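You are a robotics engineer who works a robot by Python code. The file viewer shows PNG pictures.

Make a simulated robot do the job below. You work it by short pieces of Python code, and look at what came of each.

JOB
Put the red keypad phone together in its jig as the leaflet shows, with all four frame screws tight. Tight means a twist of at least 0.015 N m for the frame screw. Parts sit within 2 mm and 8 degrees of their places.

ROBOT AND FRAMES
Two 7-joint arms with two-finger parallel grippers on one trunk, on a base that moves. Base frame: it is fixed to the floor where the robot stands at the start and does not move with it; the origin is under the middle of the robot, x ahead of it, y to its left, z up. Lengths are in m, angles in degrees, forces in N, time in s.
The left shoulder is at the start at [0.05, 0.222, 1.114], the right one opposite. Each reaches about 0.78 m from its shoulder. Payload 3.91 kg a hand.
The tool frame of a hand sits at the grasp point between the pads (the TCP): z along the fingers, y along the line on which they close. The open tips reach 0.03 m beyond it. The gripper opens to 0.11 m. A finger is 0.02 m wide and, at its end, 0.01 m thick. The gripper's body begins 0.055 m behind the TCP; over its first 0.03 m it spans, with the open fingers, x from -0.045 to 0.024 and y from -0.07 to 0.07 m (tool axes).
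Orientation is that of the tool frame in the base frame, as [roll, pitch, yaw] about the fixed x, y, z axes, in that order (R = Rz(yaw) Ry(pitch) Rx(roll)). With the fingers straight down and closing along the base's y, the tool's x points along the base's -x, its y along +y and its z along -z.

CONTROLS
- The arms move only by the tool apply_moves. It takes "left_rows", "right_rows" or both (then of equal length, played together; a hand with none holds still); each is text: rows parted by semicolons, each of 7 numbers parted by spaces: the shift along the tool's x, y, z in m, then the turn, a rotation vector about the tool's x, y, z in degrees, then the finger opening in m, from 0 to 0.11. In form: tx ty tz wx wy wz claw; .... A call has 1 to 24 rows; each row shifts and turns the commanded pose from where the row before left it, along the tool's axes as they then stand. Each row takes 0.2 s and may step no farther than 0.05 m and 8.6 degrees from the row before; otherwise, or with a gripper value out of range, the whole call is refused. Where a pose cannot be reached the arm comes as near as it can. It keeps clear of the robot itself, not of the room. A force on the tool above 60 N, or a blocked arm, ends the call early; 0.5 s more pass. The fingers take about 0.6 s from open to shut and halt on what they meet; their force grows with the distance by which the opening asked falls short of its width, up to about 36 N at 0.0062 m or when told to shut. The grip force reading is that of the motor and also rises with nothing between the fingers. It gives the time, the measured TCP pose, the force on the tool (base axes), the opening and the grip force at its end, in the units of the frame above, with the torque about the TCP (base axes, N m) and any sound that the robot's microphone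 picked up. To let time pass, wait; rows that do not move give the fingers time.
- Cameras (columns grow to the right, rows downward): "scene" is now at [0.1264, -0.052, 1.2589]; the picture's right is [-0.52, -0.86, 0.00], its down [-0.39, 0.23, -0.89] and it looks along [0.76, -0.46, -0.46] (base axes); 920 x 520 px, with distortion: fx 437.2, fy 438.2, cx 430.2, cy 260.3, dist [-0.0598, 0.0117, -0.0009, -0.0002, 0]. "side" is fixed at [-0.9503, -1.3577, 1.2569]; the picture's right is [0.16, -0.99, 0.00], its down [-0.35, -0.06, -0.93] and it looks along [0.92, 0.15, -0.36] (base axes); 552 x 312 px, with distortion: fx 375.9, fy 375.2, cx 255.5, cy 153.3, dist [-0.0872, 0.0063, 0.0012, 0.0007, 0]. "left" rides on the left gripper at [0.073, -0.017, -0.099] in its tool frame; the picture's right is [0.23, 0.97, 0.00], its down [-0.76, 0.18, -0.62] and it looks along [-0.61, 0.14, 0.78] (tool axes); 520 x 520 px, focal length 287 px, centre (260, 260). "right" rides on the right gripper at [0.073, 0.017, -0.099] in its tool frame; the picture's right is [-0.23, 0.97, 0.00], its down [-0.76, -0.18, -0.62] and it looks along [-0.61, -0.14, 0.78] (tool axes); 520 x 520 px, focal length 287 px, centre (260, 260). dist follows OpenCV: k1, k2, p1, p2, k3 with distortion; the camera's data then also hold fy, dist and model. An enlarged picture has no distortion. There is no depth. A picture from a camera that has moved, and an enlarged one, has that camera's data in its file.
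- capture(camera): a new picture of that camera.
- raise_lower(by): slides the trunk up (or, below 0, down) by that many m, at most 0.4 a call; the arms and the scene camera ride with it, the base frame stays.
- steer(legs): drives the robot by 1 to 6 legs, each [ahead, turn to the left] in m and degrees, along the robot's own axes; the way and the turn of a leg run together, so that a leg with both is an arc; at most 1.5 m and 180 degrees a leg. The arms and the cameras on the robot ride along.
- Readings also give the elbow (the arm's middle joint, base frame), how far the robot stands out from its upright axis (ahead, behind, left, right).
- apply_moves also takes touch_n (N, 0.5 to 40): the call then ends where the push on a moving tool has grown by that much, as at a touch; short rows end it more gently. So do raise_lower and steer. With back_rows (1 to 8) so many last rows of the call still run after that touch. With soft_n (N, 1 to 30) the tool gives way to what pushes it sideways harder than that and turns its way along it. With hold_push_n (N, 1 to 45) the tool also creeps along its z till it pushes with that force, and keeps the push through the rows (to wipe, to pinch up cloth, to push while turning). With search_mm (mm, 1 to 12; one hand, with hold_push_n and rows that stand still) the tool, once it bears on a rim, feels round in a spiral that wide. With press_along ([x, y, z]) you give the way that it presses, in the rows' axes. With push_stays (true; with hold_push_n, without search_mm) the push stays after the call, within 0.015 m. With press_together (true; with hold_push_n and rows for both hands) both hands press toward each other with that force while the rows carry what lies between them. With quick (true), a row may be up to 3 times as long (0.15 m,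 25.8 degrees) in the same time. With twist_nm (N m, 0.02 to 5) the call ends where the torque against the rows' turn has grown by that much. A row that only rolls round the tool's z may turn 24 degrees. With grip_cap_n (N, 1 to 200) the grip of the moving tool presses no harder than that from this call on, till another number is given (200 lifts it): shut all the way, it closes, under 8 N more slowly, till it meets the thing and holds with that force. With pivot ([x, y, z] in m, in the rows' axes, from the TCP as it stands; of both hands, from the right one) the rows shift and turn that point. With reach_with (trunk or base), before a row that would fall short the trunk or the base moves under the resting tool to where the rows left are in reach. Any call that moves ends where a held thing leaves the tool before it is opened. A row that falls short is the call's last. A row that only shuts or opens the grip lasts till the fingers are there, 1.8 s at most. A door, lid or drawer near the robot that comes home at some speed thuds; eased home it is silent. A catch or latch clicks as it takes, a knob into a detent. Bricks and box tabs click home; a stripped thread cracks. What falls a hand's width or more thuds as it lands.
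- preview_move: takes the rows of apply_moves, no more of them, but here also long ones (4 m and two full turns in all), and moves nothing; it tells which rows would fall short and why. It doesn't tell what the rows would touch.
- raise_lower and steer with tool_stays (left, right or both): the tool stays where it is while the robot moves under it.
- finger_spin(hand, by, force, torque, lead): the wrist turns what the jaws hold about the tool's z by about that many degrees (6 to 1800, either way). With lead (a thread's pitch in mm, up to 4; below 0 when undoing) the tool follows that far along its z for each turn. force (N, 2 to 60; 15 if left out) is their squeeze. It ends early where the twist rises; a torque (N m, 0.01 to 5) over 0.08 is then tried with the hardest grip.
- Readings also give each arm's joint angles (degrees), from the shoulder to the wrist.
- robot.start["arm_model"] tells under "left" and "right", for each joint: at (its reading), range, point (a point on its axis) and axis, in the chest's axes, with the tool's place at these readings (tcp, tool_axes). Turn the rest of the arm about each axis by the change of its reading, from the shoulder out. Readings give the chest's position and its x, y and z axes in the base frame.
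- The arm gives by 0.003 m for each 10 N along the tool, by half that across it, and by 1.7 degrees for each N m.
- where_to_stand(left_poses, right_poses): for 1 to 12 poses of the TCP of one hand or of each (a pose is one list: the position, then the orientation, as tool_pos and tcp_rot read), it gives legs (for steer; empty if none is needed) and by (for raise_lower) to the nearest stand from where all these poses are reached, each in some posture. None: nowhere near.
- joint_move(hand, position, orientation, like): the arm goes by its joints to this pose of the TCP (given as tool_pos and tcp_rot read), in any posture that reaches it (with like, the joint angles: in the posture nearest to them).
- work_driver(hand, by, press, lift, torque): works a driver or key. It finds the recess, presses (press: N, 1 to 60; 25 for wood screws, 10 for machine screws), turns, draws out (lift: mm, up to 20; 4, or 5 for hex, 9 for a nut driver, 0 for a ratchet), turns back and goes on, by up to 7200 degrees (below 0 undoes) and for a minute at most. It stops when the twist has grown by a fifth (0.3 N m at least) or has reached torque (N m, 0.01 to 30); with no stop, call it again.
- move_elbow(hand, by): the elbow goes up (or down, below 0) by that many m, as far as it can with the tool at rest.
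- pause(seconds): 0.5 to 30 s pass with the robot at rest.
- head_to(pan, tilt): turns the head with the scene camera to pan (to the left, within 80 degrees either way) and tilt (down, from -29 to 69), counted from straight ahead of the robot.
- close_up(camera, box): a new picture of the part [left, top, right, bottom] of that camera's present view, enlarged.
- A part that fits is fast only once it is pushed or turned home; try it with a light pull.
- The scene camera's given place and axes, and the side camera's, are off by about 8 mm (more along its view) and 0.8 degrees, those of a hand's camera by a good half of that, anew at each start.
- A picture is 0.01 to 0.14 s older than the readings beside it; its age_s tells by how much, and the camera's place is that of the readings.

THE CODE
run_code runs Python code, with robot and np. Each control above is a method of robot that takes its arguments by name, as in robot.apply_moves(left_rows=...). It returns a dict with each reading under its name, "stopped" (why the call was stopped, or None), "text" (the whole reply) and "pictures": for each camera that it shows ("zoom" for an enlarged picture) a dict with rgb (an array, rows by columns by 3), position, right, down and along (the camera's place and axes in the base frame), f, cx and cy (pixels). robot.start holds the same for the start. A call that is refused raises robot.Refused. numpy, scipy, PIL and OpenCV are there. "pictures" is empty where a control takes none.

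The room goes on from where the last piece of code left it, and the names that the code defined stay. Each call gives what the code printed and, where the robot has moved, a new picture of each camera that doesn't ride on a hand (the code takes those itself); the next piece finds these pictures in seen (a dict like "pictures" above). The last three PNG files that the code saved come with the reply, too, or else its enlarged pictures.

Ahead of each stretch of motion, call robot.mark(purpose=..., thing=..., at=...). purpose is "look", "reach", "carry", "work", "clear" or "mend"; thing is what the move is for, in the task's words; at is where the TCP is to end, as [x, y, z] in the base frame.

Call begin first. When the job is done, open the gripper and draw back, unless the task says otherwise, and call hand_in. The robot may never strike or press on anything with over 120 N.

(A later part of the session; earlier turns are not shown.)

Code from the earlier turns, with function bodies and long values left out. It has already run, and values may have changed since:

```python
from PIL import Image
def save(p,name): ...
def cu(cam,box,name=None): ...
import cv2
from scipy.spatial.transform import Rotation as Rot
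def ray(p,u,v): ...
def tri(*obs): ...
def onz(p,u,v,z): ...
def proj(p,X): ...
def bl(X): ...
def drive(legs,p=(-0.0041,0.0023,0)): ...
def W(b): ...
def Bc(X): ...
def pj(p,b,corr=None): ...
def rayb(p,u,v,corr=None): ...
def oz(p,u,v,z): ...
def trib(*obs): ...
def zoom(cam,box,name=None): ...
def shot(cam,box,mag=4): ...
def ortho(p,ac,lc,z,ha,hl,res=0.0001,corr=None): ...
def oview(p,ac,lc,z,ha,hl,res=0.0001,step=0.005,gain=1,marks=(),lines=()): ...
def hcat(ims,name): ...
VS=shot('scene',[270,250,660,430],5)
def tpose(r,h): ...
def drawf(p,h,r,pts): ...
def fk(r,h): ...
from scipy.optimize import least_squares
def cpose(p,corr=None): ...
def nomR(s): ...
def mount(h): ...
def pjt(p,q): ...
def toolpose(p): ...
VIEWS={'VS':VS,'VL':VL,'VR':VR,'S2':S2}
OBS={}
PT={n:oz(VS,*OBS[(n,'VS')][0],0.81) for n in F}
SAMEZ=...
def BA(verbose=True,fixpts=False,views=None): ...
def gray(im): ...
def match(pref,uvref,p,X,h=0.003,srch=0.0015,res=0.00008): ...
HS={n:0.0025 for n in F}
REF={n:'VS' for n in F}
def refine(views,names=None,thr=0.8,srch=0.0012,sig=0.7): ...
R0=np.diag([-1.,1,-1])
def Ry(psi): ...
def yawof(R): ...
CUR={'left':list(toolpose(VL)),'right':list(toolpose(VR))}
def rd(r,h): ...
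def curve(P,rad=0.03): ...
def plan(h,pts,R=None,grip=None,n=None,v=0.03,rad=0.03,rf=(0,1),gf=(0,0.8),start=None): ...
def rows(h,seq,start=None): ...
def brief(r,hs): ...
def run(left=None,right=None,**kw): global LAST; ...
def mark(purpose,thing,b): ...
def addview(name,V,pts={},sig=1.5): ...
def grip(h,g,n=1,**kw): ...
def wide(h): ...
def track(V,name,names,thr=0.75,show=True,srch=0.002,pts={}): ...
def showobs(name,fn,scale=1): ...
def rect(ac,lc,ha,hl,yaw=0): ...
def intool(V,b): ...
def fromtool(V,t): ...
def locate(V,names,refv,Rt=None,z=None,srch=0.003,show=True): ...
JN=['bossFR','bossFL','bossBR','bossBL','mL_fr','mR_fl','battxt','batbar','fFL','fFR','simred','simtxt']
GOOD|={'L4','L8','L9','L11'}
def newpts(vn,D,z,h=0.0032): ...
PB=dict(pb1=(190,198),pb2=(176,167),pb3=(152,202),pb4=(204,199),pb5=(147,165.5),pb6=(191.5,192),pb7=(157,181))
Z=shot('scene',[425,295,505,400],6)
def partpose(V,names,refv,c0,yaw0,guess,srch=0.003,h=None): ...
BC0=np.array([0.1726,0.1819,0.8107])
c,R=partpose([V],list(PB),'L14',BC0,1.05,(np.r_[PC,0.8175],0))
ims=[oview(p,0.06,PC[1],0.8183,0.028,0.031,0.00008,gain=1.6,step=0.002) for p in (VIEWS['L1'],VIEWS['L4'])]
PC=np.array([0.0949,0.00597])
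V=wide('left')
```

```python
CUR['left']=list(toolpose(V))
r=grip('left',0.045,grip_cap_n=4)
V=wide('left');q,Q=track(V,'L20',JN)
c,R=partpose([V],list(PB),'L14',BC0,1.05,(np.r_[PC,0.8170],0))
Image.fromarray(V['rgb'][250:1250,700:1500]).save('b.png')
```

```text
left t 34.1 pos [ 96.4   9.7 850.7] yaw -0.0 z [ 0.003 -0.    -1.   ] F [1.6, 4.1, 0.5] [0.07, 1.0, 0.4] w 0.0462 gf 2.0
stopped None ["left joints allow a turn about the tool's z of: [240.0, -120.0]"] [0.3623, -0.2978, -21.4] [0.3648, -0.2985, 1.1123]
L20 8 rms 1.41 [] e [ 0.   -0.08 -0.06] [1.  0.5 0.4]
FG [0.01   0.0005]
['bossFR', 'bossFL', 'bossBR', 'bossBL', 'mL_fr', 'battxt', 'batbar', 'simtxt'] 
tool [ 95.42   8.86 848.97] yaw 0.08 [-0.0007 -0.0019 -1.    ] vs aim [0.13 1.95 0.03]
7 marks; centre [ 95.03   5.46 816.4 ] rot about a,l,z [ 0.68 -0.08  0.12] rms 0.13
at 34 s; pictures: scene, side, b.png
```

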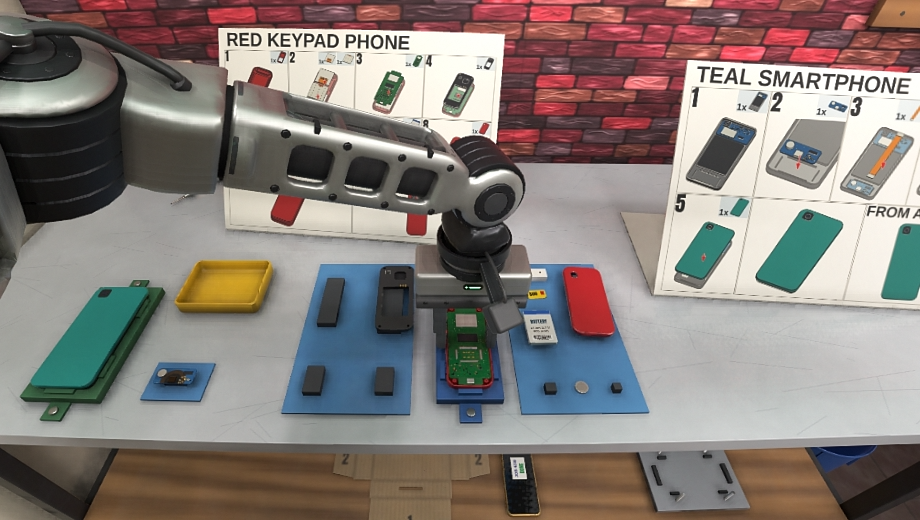

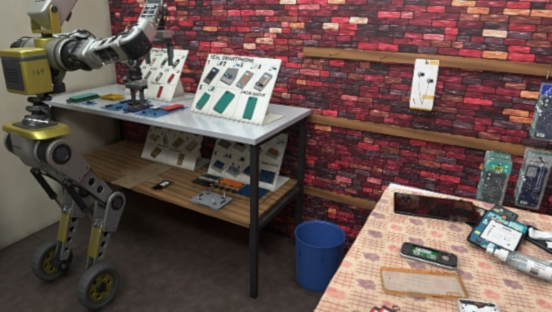

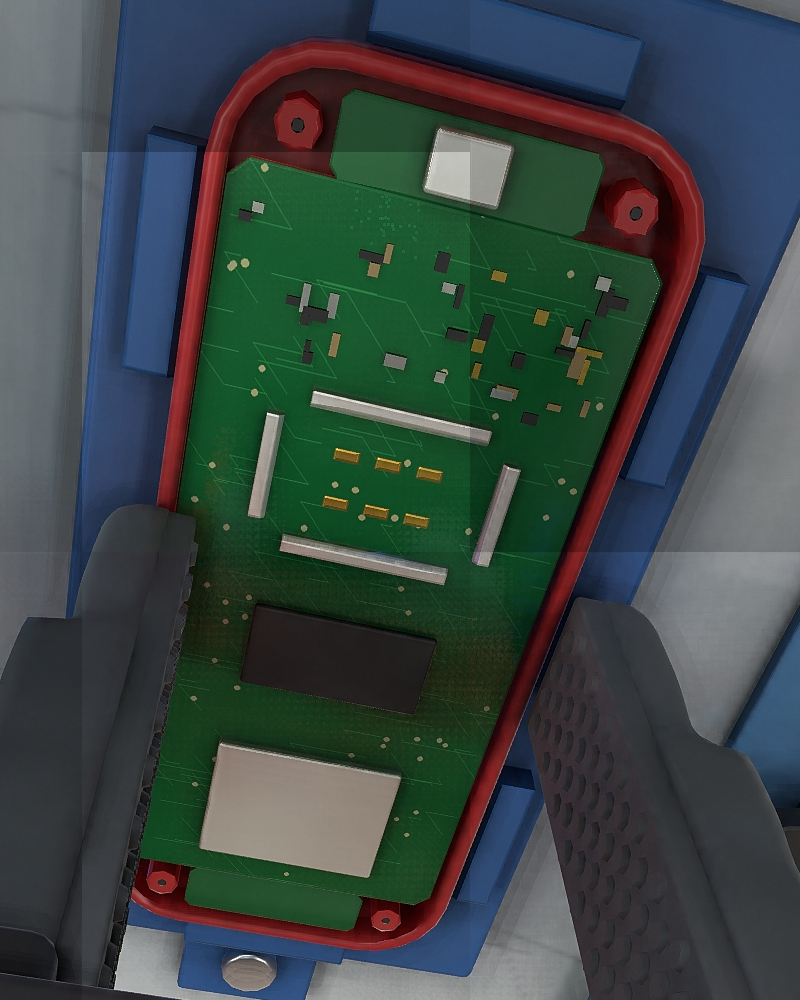

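```python
CUR['left']=list(toolpose(VIEWS['L19']))
mark('clear','circuit board',CUR['left'][0]+[0,0,.02])
r=grip('left',0.064)
V=wide('left');FX=['mL_fr','mR_fl','battxt','batbar','simred','simtxt','fFL','fFR'];q,Q=track(V,'L21',FX)
c,R=partpose([V],list(PB),'L14',BC0,1.05,(np.r_[PC,0.8165],0))
def bosses(V,z=0.8173,fn=None,c=None):
    c=PC if c is None else c
    ims=[oview(V,c[0]+sa*.0516,c[1]+sl*.0175,z,.005,.005,0.00003,step=0.001,gain=1.4,marks=[(c[0]+sa*.0516,c[1]+sl*.0175)]) for sa in(1,-1) for sl in(1,-1)]
    hcat(ims,fn)
bosses(V,fn='a.png');bosses(VIEWS['L18'],fn='b.png')
Image.fromarray(V['rgb'][::2,::2]).save('c.png')
```

```text
left t 35.1 pos [ 96.4   9.3 850.8] yaw -0.1 z [ 0.002 -0.003 -1.   ] F [0.3, -0.4, 0.3] [0.11, 0.06, 0.23] w 0.0644 gf 0.0
stopped None ["left joints allow a turn about the tool's z of: [240.0, -120.0]"] [0.3623, -0.2979, -21.4] [0.3647, -0.299, 1.1123]
L21 3 rms 0.17 [] e [-0.01  0.03 -0.02] [1.1 0.4 0.8]
FG [0.01   0.0005]
['mL_fr', 'battxt', 'batbar'] 
tool [ 95.34   8.39 849.17] yaw -0.00 [-0.0002 -0.0034 -1.    ] vs aim [0.06 1.49 0.24]
7 marks; centre [ 95.02   5.43 816.12] rot about a,l,z [-0.04 -0.11  0.12] rms 0.09
at 35 s; pictures: scene, side, a.png, b.png, c.png
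```

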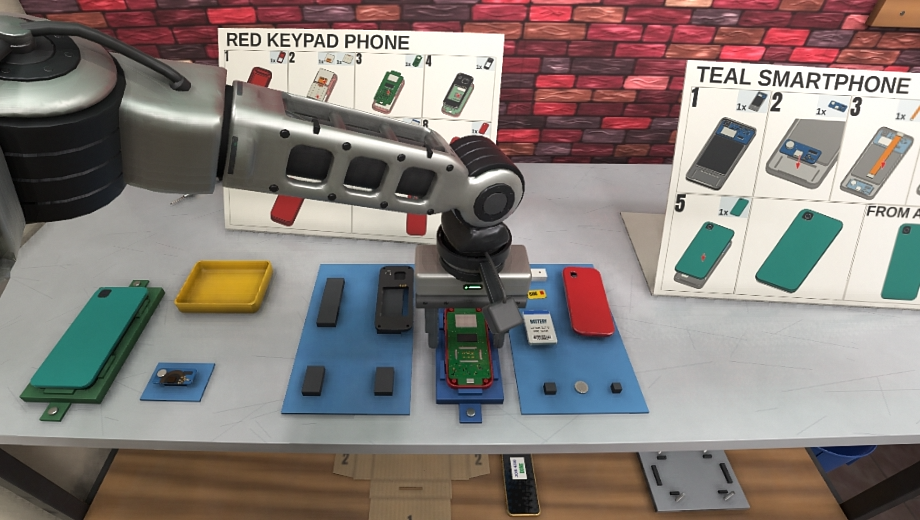

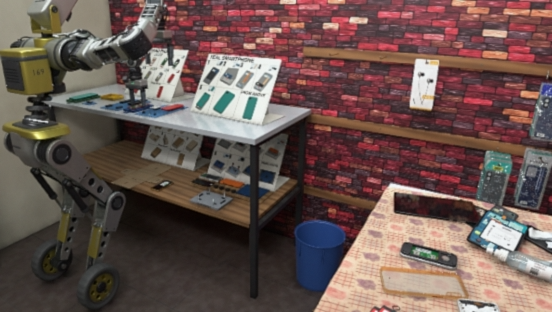

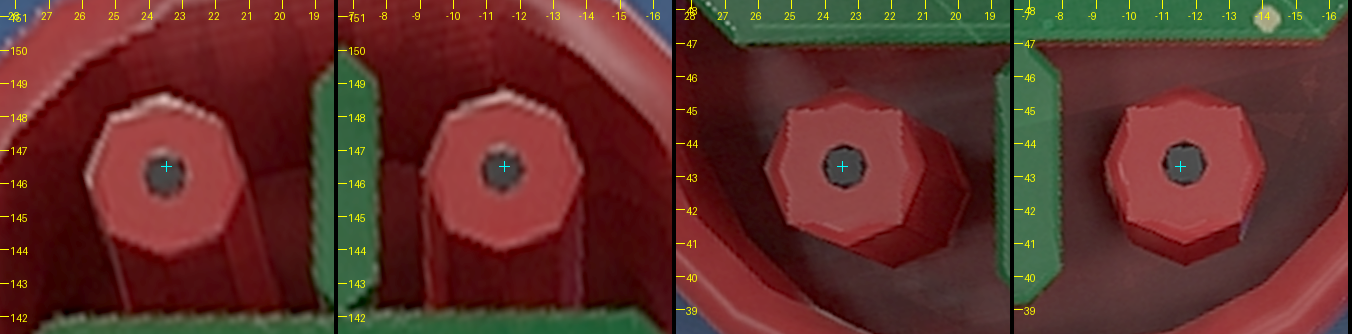

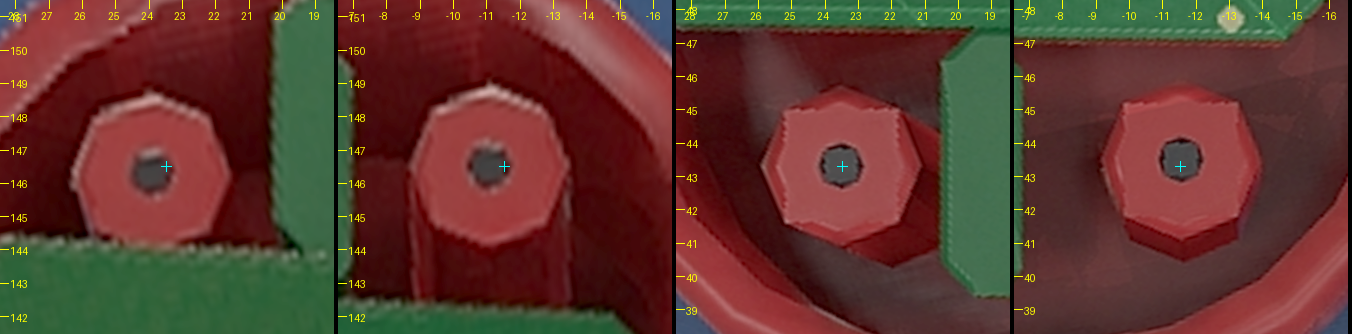

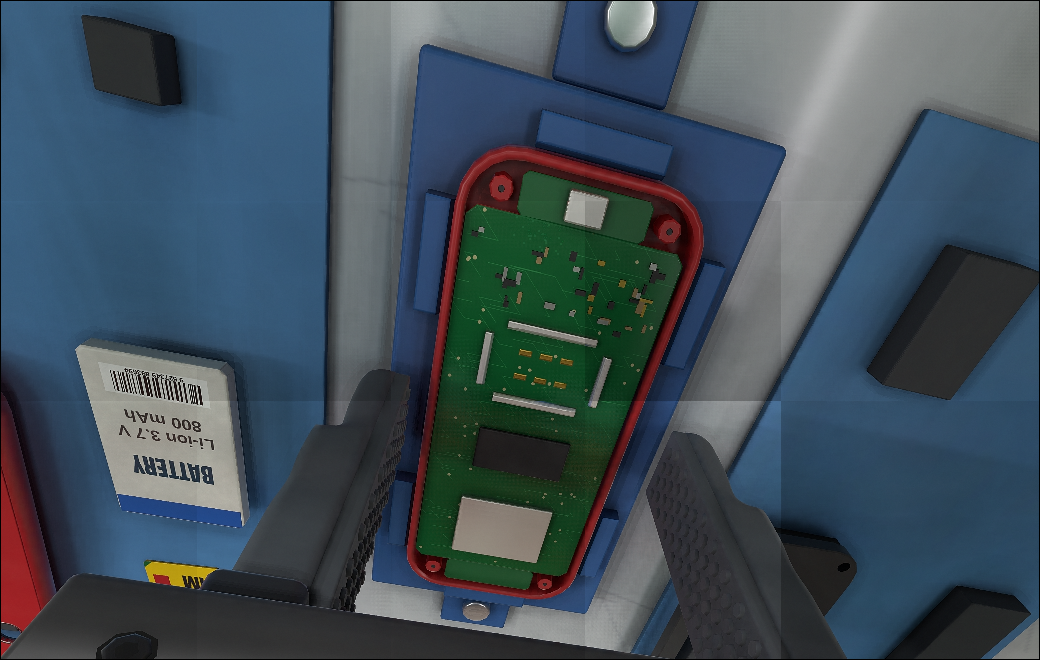

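```python
hcat([oview(p,0.095,0.006,0.8105,0.095,0.045,0.0002,gain=1.5) for p in (VS,VIEWS['L11'],VIEWS['L8'])],'a.png')
```

```text
at 35 s; pictures: a.png
```

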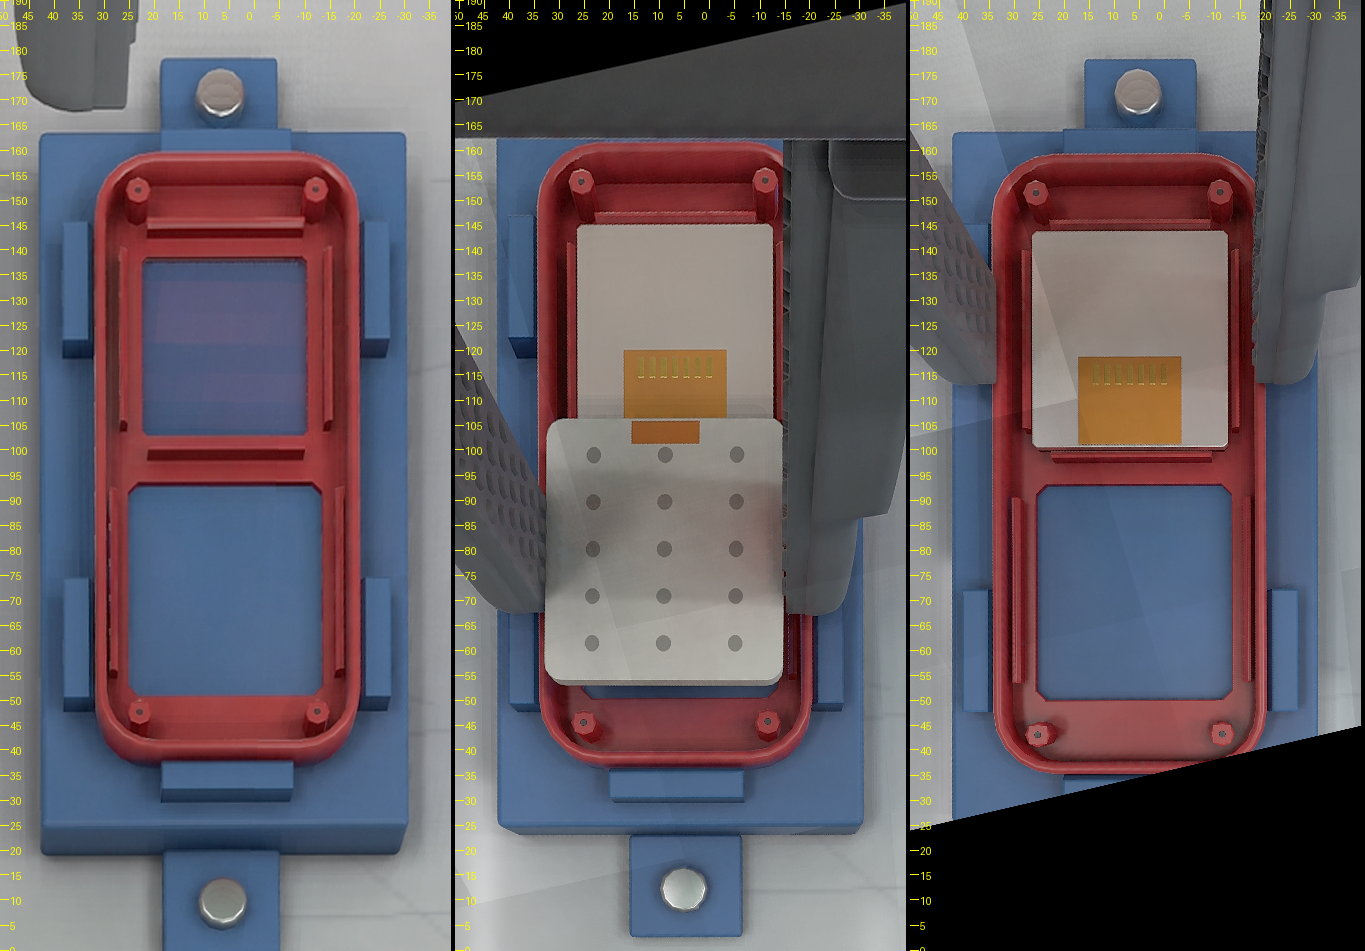

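```python
def newfrom(vn,D,zo,z,h=0.002):
    for n,(a,l) in D.items():
        uv=pj(VIEWS[vn],np.array([a/1000,l/1000,zo]));PT[n]=oz(VIEWS[vn],*uv,z);OBS[(n,vn)]=(uv,0.7);HS[n]=h;REF[n]=vn
newfrom('VS',dict(jBL=(163.3,42.5),jBR=(163.3,-30.5)),0.8105,0.8105)
newfrom('L11',dict(jFL=(25.8,42.3),jFR=(26,-30.8)),0.8105,0.8105)
newfrom('L8',dict(tBL=(178.2,15.9),tBR=(178.2,-6.4)),0.8105,0.802)
newfrom('L11',dict(tFL=(2.7,16),tFR=(2.7,-6.6)),0.8105,0.802)
NEW=['jBL','jBR','jFL','jFR','tBL','tBR','tFL','tFR']
for v in ['L12','L13','L15','L17','L19','L20']:
    for k in [k for k in OBS if k[1]==v]:del OBS[k]
    VIEWS.pop(v)
refine([v for v in VIEWS],NEW,thr=0.85,srch=0.0012,sig=1.0)
for n in NEW:print(n,[v for (m,v) in OBS if m==n])
SAMEZ+=[['jBL','jBR','jFL','jFR'],['tBL','tBR','tFL','tFR']]
BA()
for n in NEW+['bossFL','bossBR','fFL','fFR','fBL','fBR','s1']:print(n,(PT[n]*1000).round(2))
bosses(VIEWS['L21'],fn='a.png')
oview(VIEWS['L14'],0.172,0.0957,0.8151,0.062,0.03,0.00012,gain=1.8).save('b.png')
```

```text
VS 3 ['jFR', 'tBL', 'tBR']
VL 7 ['jBL', 'jBR', 'jFL', 'tBL', 'tBR', 'tFL', 'tFR']
VR 2 ['tBL', 'tBR']
S2 4 ['jBL', 'jBR', 'tBL', 'tBR']
L1 0 []
L2 0 []
L4 2 ['tBL', 'tBR']
L8 1 ['jBL']
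L9 0 []
L11 0 []
L14 0 []
L16 5 ['jBL', 'jFL', 'jFR', 'tBL', 'tBR']
L18 5 ['jBL', 'jFL', 'jFR', 'tBL', 'tBR']
L21 6 ['jBL', 'jBR', 'jFL', 'jFR', 'tBL', 'tBR']
jBL ['VS', 'VL', 'S2', 'L8', 'L16', 'L18', 'L21']
jBR ['VS', 'VL', 'S2', 'L21']
jFL ['L11', 'VL', 'L16', 'L18', 'L21']
jFR ['L11', 'VS', 'L16', 'L18', 'L21']
tBL ['L8', 'VS', 'VL', 'VR', 'S2', 'L4', 'L16', 'L18', 'L21']
tBR ['L8', 'VS', 'VL', 'VR', 'S2', 'L4', 'L16', 'L18', 'L21']
tFL ['L11', 'VL']
tFR ['L11', 'VL']
VS 46 rms 0.57 [] e [-0.03 -0.01  0.02] [-0.2  0.4  0.1]
VL 47 rms 0.71 [('flex', np.float64(3.4))] e [-0.05  0.04 -0.06] [0.5 1.  0.9]
VR 12 rms 0.52 [] e [ 0.01 -0.03 -0.  ] [-0.2 -0.   0. ]
S2 38 rms 0.58 [] e [ 0.02  0.   -0.02] [-0.1 -0.7 -0.1]
L1 13 rms 0.62 [] e [ 0.01 -0.02 -0.04] [-0.4 -0.4 -0.7]
L2 8 rms 0.30 [] e [-0.01 -0.01  0.05] [ 0.8  0.2 -0.1]
L4 9 rms 0.37 [] e [-0.05  0.    0.01] [-0.6  0.6 -1. ]
L8 11 rms 0.28 [] e [ 0.    0.02 -0.06] [-0.4  0.5 -0. ]
L9 7 rms 0.38 [] e [-0.   -0.01  0.06] [-0.8 -1.4 -0.2]
L11 12 rms 1.61 [('jFR', np.float64(5.3))] e [0.04 0.02 0.01] [-0.  -0.   0.2]
L14 14 rms 0.13 [] e [0.   0.03 0.01] [ 0.9 -0.6  1.1]
L16 11 rms 0.46 [] e [ 0.02 -0.07  0.03] [-0.6  0.1  0. ]
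L18 13 rms 0.49 [] e [ 0.05 -0.01  0.01] [-0.1 -0.5 -0.6]
L21 9 rms 0.52 [] e [ 0.    0.01 -0.01] [0.9 0.3 0.6]
scene [-0.99 -0.18 -0.13] [-6.8 -9.2  2. ]
left [0.53 0.05 0.24] [-4.3  0.1  3. ]
right [ 0.22 -0.31 -0.27] [ 6.1 -1.4 -1.9]
FG [0.0099 0.0005]
jBL [164.98  42.45 808.53]
jBR [165.05 -30.97 808.51]
jFL [ 26.11  43.08 808.51]
jFR [ 26.75 -31.24 808.41]
tBL [186.68  17.75 801.32]
tBR [186.75  -6.04 801.29]
tFL [  2.85  17.82 801.29]
tFR [  2.85  -6.29 801.29]
bossFL [ 43.14  23.43 817.55]
bossBR [146.24 -11.47 817.53]
fFL [120.2  111.74 815.27]
fFR [120.94  76.84 815.44]
fBL [223.37 114.21 814.88]
fBR [223.77  79.06 814.97]
s1 [220.26 -61.74 809.86]
at 35 s; pictures: a.png, b.png
```

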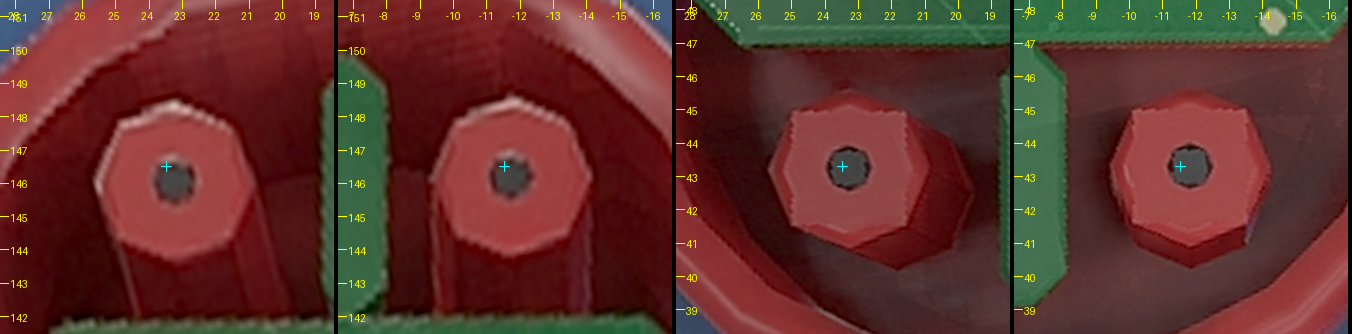

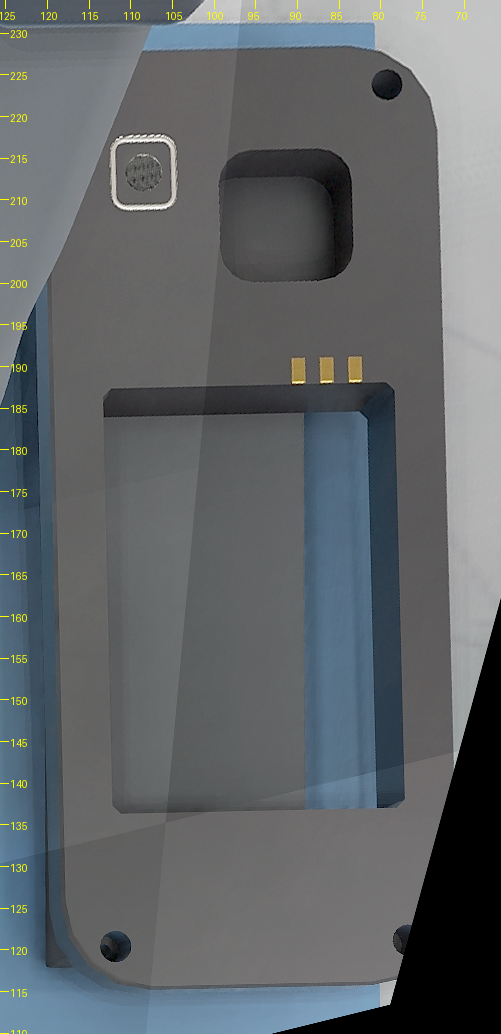

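```python
for n in ['jFL','jFR']:
    for k in [k for k in OBS if k[0]==n]:del OBS[k]
    PT.pop(n)
SAMEZ[-2]=['jBL','jBR']
BA(False)
bosses(VIEWS['L21'],z=0.8175,fn='c.png')
V=VIEWS['L21'];CUR['left']=list(toolpose(V));CUR['left'][0]+=[0,-0.001,0];p0=CUR['left'][0]
T=np.array([0.1721,0.0955,0.8433])
mark('reach','frame',T)
seq=plan('left',[p0+[0,0,0.027],T+[0,0,0.032],T],Ry(1.3),v=0.028,rad=0.018,rf=(0.1,0.8))
r=run(left=seq)
GOOD|={'L16','L18','L21'}
FX=['mL_fr','mR_fl','battxt','batbar','simred','simtxt','jBL','jBR','tBL','tBR','tFL','tFR','mL_bl','mL_br','mR_bl','mL_fl','mR_fr','mR_br']
FN=['fFL','fFR','fBL','fBR','lens','cont']
V=wide('left');track(V,'L22',FX+FN)
Image.fromarray(V['rgb'][::2,::2]).save('a.png')
def holes(V,c,yaw,z,fn):
    P=[(c[0]+np.cos(np.radians(yaw))*sa*.0515-np.sin(np.radians(yaw))*sl*.0175,c[1]+np.sin(np.radians(yaw))*sa*.0515+np.cos(np.radians(yaw))*sl*.0175) for sa in(1,-1) for sl in(1,-1)]
    hcat([oview(V,*p,z,.004,.004,0.000025,step=0.001,gain=2.2,marks=[p]) for p in P],fn)
holes(V,(0.1721,0.0955),1.3,0.8151,'b.png')
```

```text
left t 36.9 pos [173.2  95.7 843.2] yaw 1.3 z [ 0.002 -0.002 -1.   ] F [0.0, -1.1, 0.0]  w 0.0644 gf 0.1
stopped None ["left joints allow a turn about the tool's z of: [220.0, -120.0]"] [0.3623, -0.2979, -21.4] [0.3643, -0.2999, 1.1124]
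L22 10 rms 1.50 [] e [0.04 0.03 0.04] [ 0.8 -0.9 -0.2]
FG [0.01   0.0005]
['jBL', 'tBL', 'tBR', 'mL_br', 'mR_bl', 'fFL', 'fBL', 'fBR', 'lens', 'cont'] 
tool [171.78  94.46 842.94] yaw 1.38 [-0.0008 -0.0035 -1.    ] vs aim [-0.32 -1.04 -0.36]
at 37 s; pictures: scene, side, c.png, a.png, b.png
```

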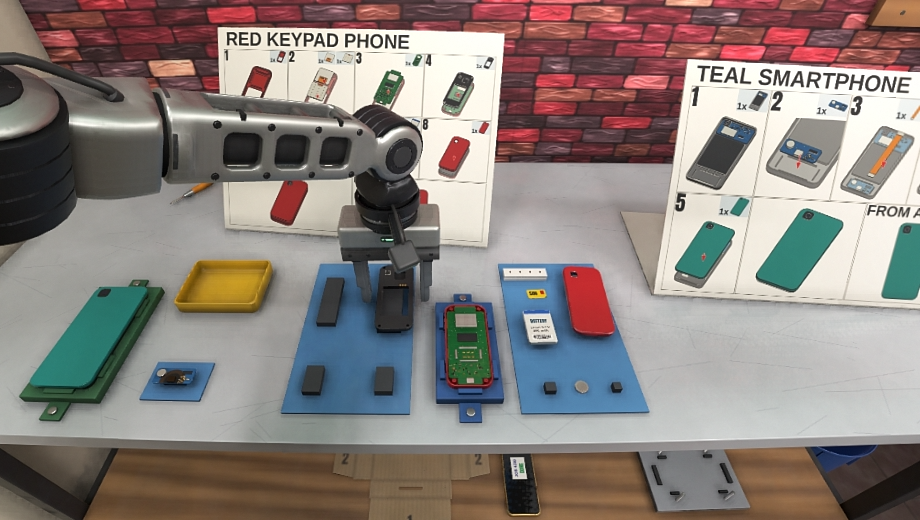

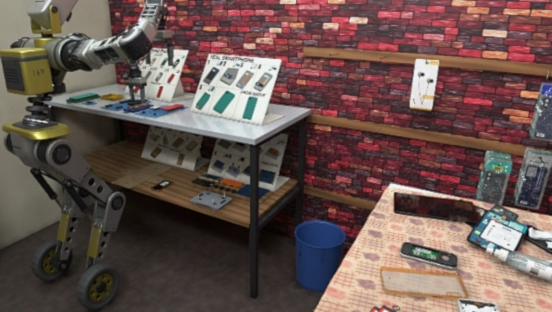

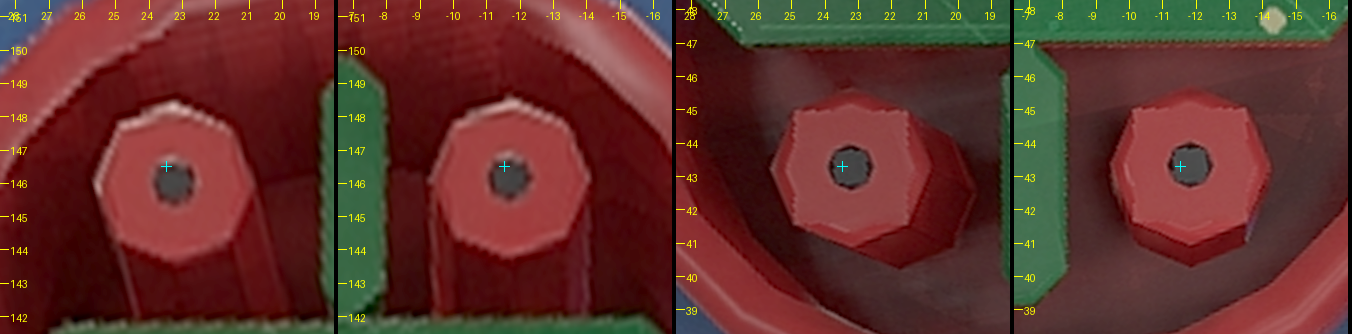

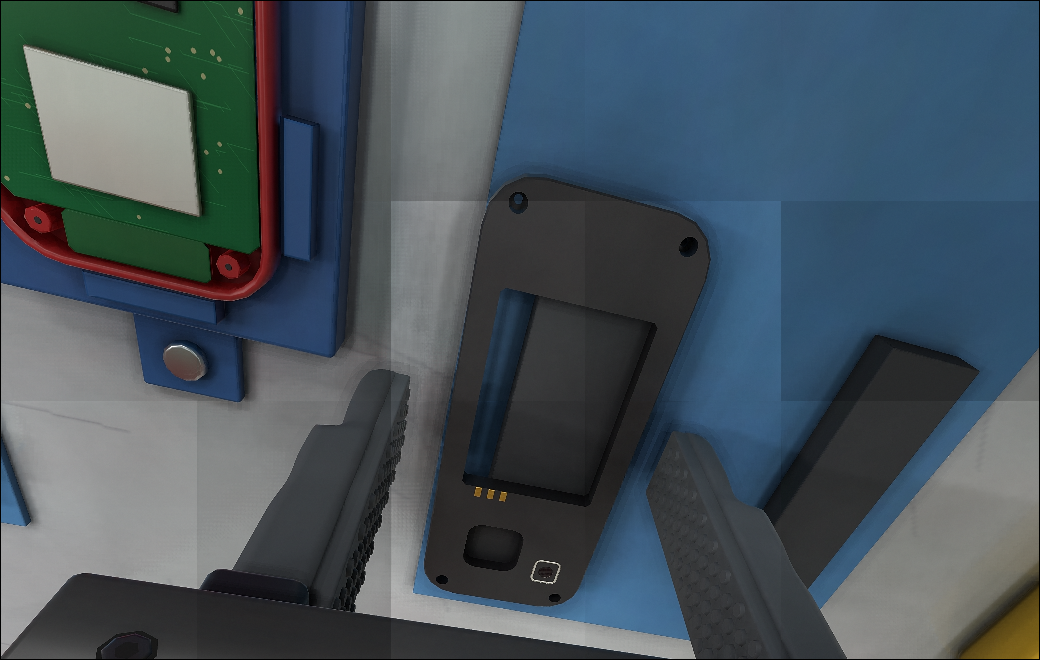

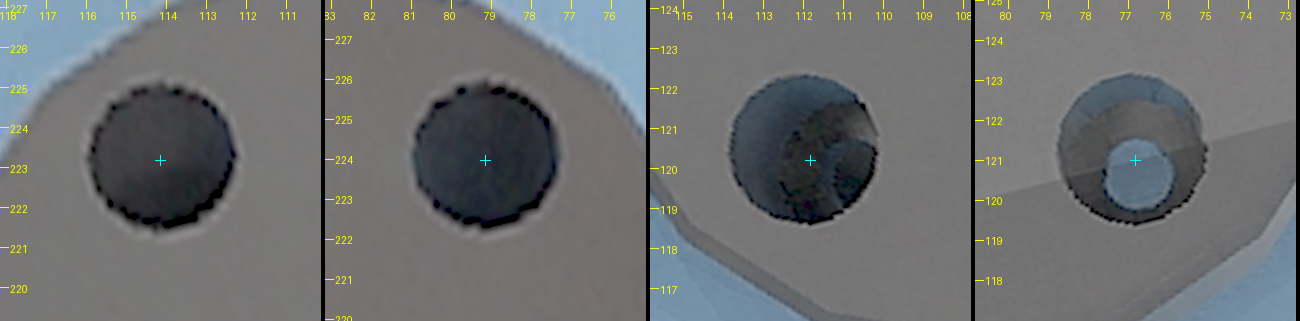

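```python
for n in ['bossBL','bossBR','bossFL','bossFR']:
    for k in [k for k in OBS if k[0]==n]:del OBS[k]
newpts('L21',dict(bossBL=(146.05,23.25),bossBR=(146.2,-11.72),bossFL=(43.28,23.22),bossFR=(43.35,-11.82)),0.8175,h=0.0016)
PC=np.array([0.09472,0.00573])
FH=dict(hBL=(223.3,114.1),hBR=(224.1,79.15),hFL=(120.5,112.0),hFR=(121.25,76.9),hC=(189.8,86.3),hLens=(213.3,108.3))
newpts('L22',FH,0.8151,h=0.0024);HS['hC']=.0048;HS['hLens']=.0048;FC0=np.array([0.17229,0.09554,0.8151]);FY0=1.21
CUR['left']=list(toolpose(V))
r=grip('left',0.0,grip_cap_n=12)
V=wide('left');track(V,'L23',FX)
c,R=partpose(V,list(FH),'L22',FC0,FY0,(FC0+[0,-.001,0],1.3))
q,Q=toolpose(V);fc=Q.T@(c-q);fR=Q.T@R;print(fc,np.degrees(Rot.from_matrix(fR@R0.T).as_rotvec()))
CUR['left']=[q,Q];p0=q;Rk=Ry(-(np.degrees(Rot.from_matrix(R).as_rotvec()[2])-yawof(Q)))
T=np.r_[PC,0]-Rk@fc;T[2]=0.8560
mark('carry','frame',T-[0,0,.005])
r=run(left=plan('left',[p0+[0,0,0.028],T+[0,0,0.014],T],Rk,v=0.025,rad=0.016,rf=(0.1,0.8)))
V=wide('left');track(V,'L24',FX)
X=fromtool(V,fc);print(X)
c,R=partpose(V,list(FH),'L22',FC0,FY0,(X,0))
Image.fromarray(V['rgb'][::2,::2]).save('a.png')
holes(V,PC,0,c[2],'b.png')
```

```text
left t 38.5 pos [173.1  95.5 842.8] yaw 1.3 z [ 0.004 -0.002 -1.   ] F [0.4, -0.6, 0.1] [0.04, -0.24, 0.11] w 0.047 gf 10.0
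stopped None ["left joints allow a turn about the tool's z of: [220.0, -120.0]"] [0.3623, -0.2979, -21.4] [0.3643, -0.3, 1.1124]
L23 4 rms 1.42 [] e [-0.01  0.   -0.01] [ 0.4 -1.1  0.5]
FG [0.01   0.0005]
['jBL', 'tBL', 'tBR', 'mR_bl'] 
tool [172.16  93.98 841.9 ] yaw 1.40 [ 0.0007 -0.0039 -1.    ] vs aim [ 0.38 -0.48 -1.04]
6 marks; centre [172.72  93.87 814.49] rot about a,l,z [ 0.13 -0.03  1.28] rms 0.05
[-0.0005 -0.      0.0274] [-0.3589  0.0026  0.1191]
left t 40.6 pos [ 93.9   6.9 856.9] yaw -0.0 z [ 0.002  0.009 -1.   ] F [0.3, 0.1, -0.5]  w 0.047 gf 8.9
stopped None ["left joints allow a turn about the tool's z of: [240.0, -120.0]"] [0.3623, -0.2979, -21.4] [0.3649, -0.3003, 1.1138]
L24 8 rms 0.31 [] e [ 0.01  0.06 -0.09] [ 0.3 -0.2 -0.9]
FG [0.01   0.0005]
['mL_fr', 'battxt', 'batbar', 'simred', 'simtxt', 'jBL', 'tBL', 'tBR'] 
tool [ 92.7    6.43 856.87] yaw 0.17 [ 0.0026  0.0059 -1.    ] vs aim [-1.47  0.67  0.87]
[0.0933 0.0066 0.8295]
6 marks; centre [ 93.33   6.57 829.49] rot about a,l,z [ 0.71 -0.07  0.06] rms 0.07
at 41 s; pictures: scene, side, a.png, b.png
```

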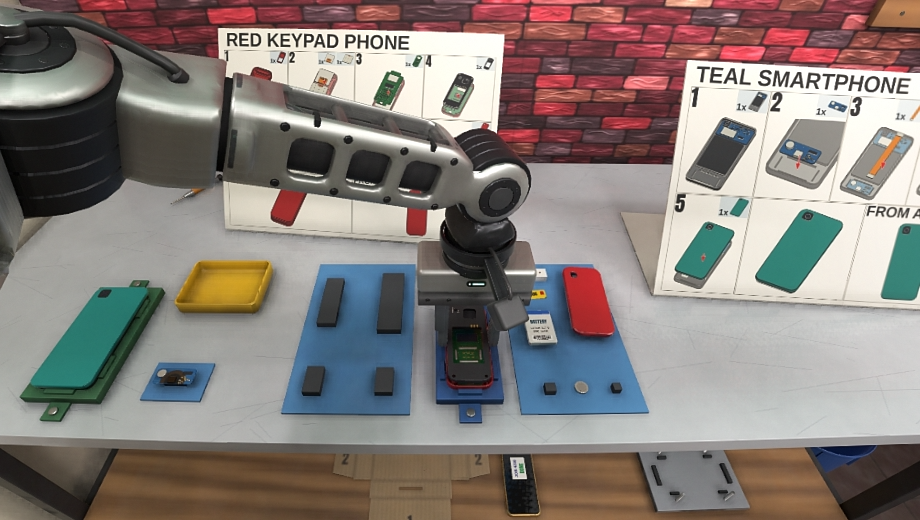

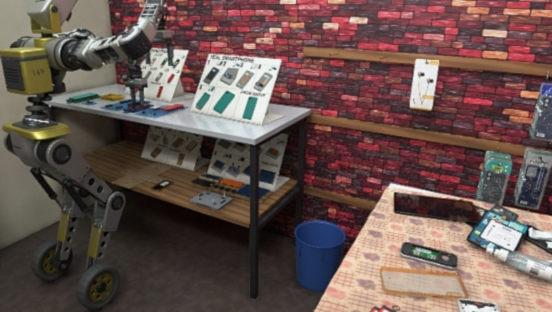

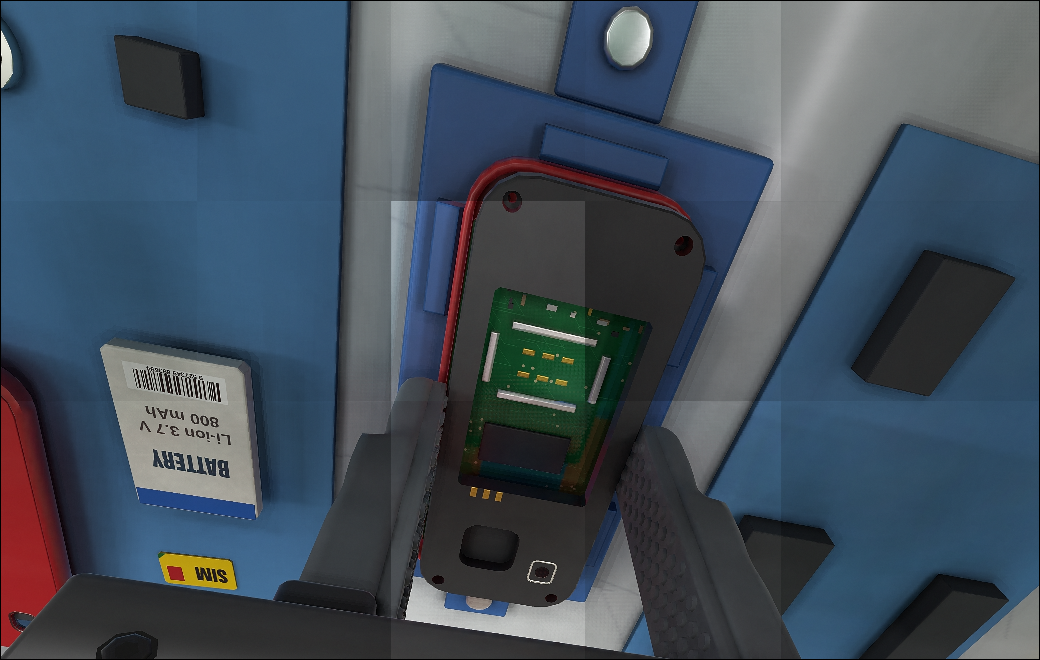

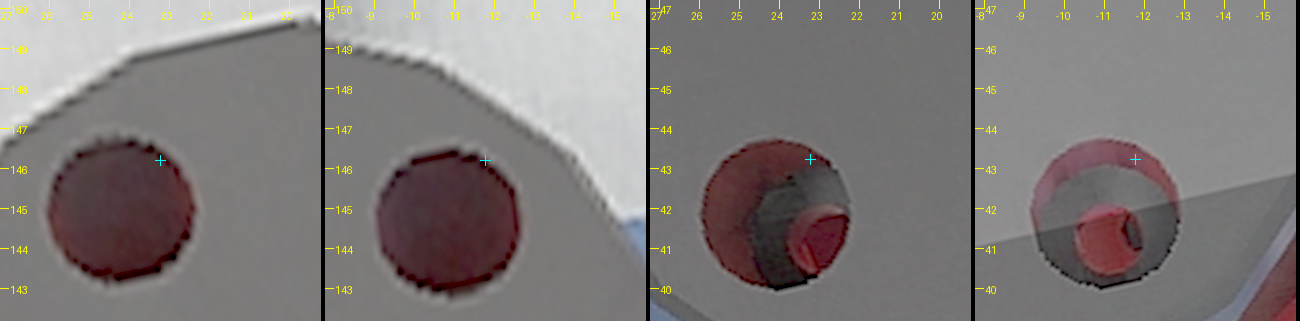

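```python
def steer_part(h,V,c,R,ct,Rt=np.eye(3),k=(0.6,0.6,0.8),n=3,**kw):
    "move the hand so that the held part (c,R) comes to ct,Rt"
    q,Q=toolpose(V);CUR[h]=[q,Q]
    dR=Rot.from_rotvec(Rot.from_matrix(Rt@R.T).as_rotvec()*k).as_matrix()
    return run(**{h:plan(h,[np.array(ct)+dR@(q-c)],dR@Q,n=n)},**kw)
r=steer_part('left',V,c,R,np.r_[PC,0.8248])
V=wide('left');track(V,'L25',FX)
c,R=partpose(V,list(FH),'L22',FC0,FY0,(fromtool(V,fc),0))
holes(V,PC,0,c[2],'b.png')
```

```text
left t 41.5 pos [ 95.8   4.9 852.2] yaw -0.2 z [ 0.003 -0.004 -1.   ] F [0.1, 0.6, 0.0]  w 0.047 gf 9.3
stopped None ["left joints allow a turn about the tool's z of: [240.0, -120.0]"] [0.3623, -0.2979, -21.4] [0.365, -0.3004, 1.1138]
L25 8 rms 0.15 [] e [ 0.01 -0.01  0.02] [-0.2 -0.7  1. ]
FG [0.01   0.0005]
['mL_fr', 'battxt', 'batbar', 'simred', 'simtxt', 'jBL', 'tBL', 'tBR'] 
tool [ 95.11   5.22 852.28] yaw 0.01 [ 0.0026 -0.0015 -1.    ] vs aim [ 1.   -0.56  0.11]
6 marks; centre [ 95.75   5.17 824.9 ] rot about a,l,z [ 0.28 -0.08 -0.1 ] rms 0.08
at 42 s; pictures: scene, side, b.png
```

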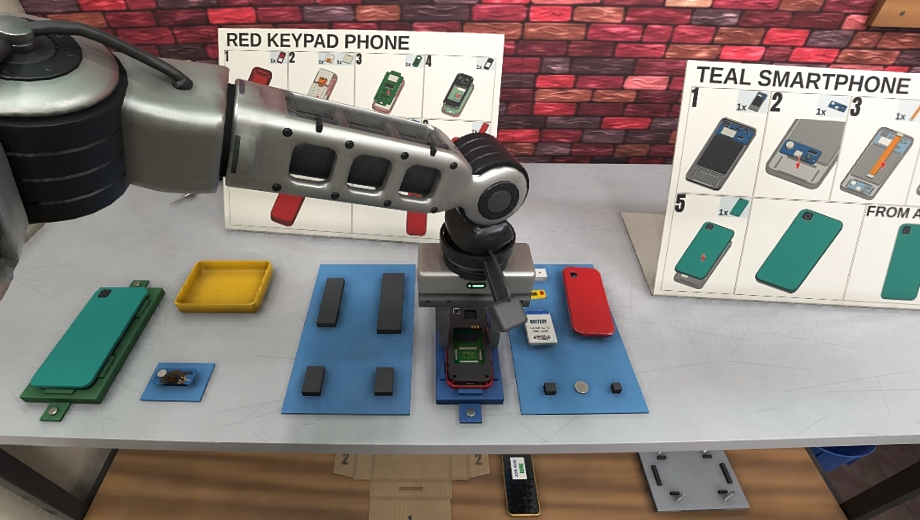

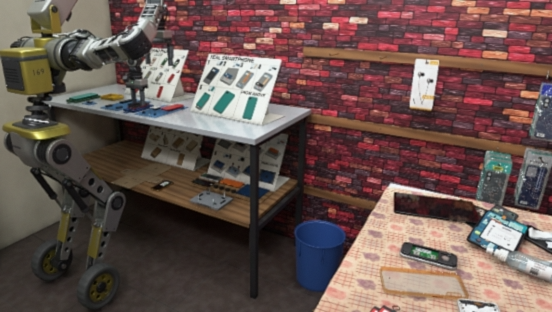

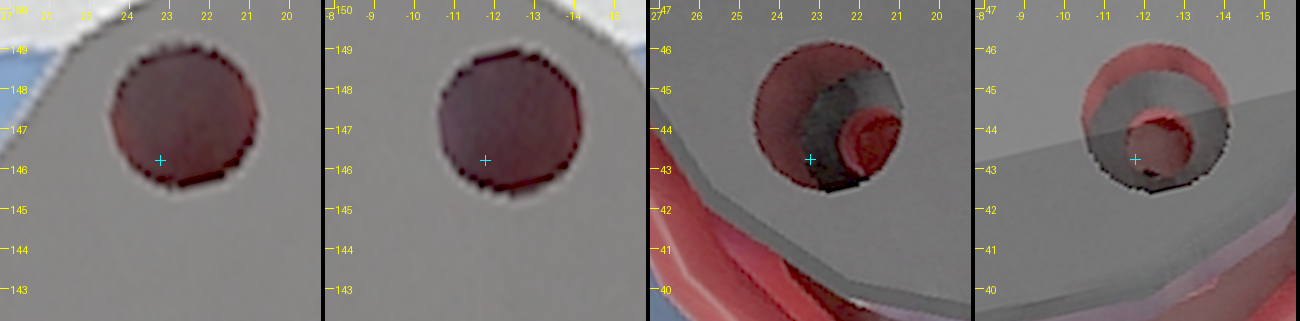

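```python
r=steer_part('left',V,c,R,np.r_[PC,0.8240],n=3)
V=wide('left');track(V,'L26',FX)
c,R=partpose(V,list(FH),'L22',FC0,FY0,(fromtool(V,fc),0))
holes(V,PC,0,c[2],'b.png')
```

```text
left t 42.4 pos [ 95.5   7.  851.1] yaw -0.2 z [ 0.003 -0.004 -1.   ] F [0.6, 0.2, -0.3]  w 0.047 gf 10.0
stopped None ["left joints allow a turn about the tool's z of: [240.0, -120.0]"] [0.3623, -0.2979, -21.4] [0.365, -0.3003, 1.1138]
L26 7 rms 0.42 [] e [-0.06 -0.   -0.01] [-0.5  0.2  0.1]
FG [0.01   0.0005]
['mL_fr', 'battxt', 'batbar', 'simtxt', 'jBL', 'tBL', 'tBR'] 
tool [ 93.86   6.05 851.03] yaw -0.02 [ 0.001 -0.002 -1.   ] vs aim [-0.24  0.18 -0.36]
6 marks; centre [ 94.46   5.97 823.65] rot about a,l,z [ 0.25 -0.   -0.13] rms 0.05
at 42 s; pictures: scene, side, b.png
```

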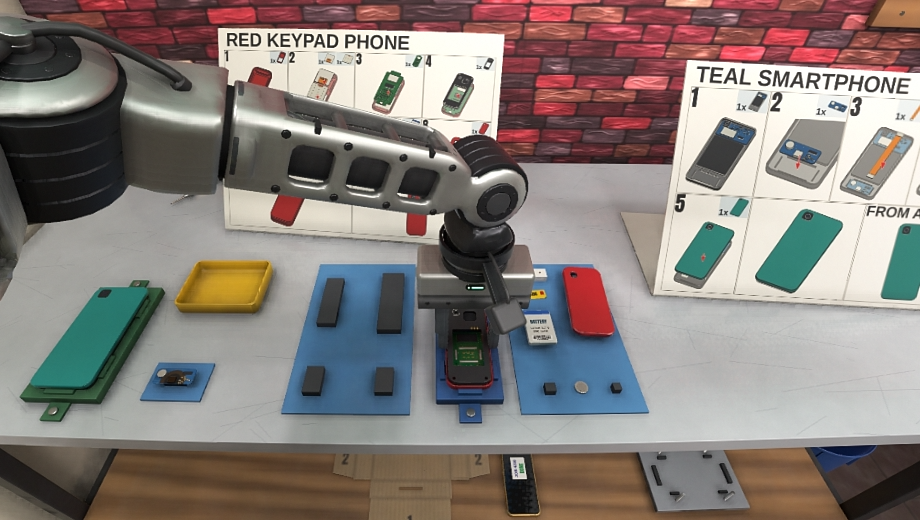

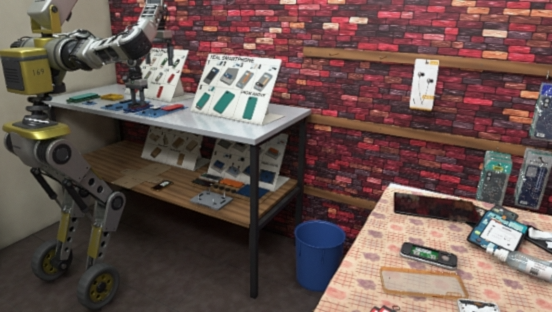

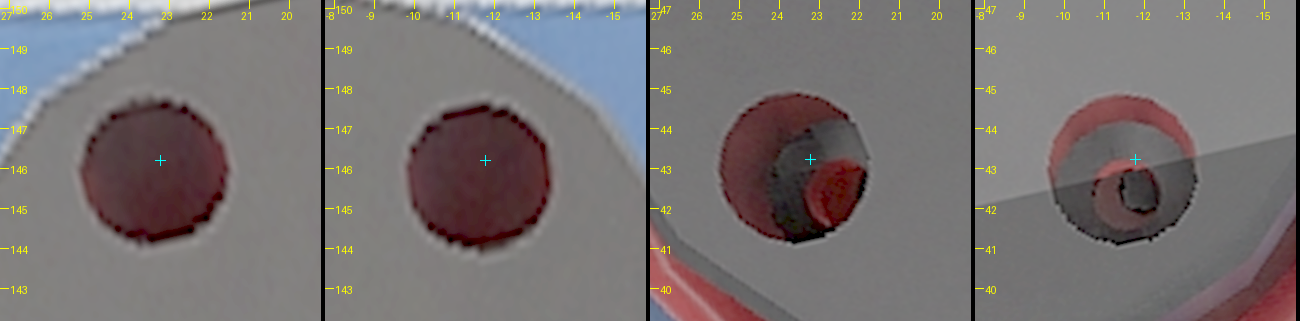

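```python
r=steer_part('left',V,c,R,np.r_[PC+[-0.00005,0.00003],0.8227],n=2)
V=wide('left');track(V,'L27',FX)
c,R=partpose(V,list(FH),'L22',FC0,FY0,(fromtool(V,fc),0))
holes(V,PC,0,c[2],'b.png')
```

```text
left t 43.0 pos [ 95.6   7.2 850.7] yaw -0.1 z [ 0.003 -0.009 -1.   ] F [0.8, -1.1, 1.4]  w 0.047 gf 9.4
stopped None ["left joints allow a turn about the tool's z of: [240.0, -120.0]", 'heard: snap'] [0.3623, -0.2979, -21.4] [0.3649, -0.3004, 1.1138]
L27 8 rms 0.75 [] e [0.   0.03 0.05] [ 1.1 -1.  -1.5]
FG [0.01   0.0005]
['mL_fr', 'battxt', 'batbar', 'simred', 'simtxt', 'jBL', 'tBL', 'tBR'] 
tool [ 93.88   6.3  850.49] yaw -0.02 [ 0.003  -0.0095 -1.    ] vs aim [-0.2  0.4  0.4]
6 marks; centre [ 94.52   6.02 823.11] rot about a,l,z [-0.18 -0.12 -0.13] rms 0.05
at 43 s; pictures: scene, side, b.png
```

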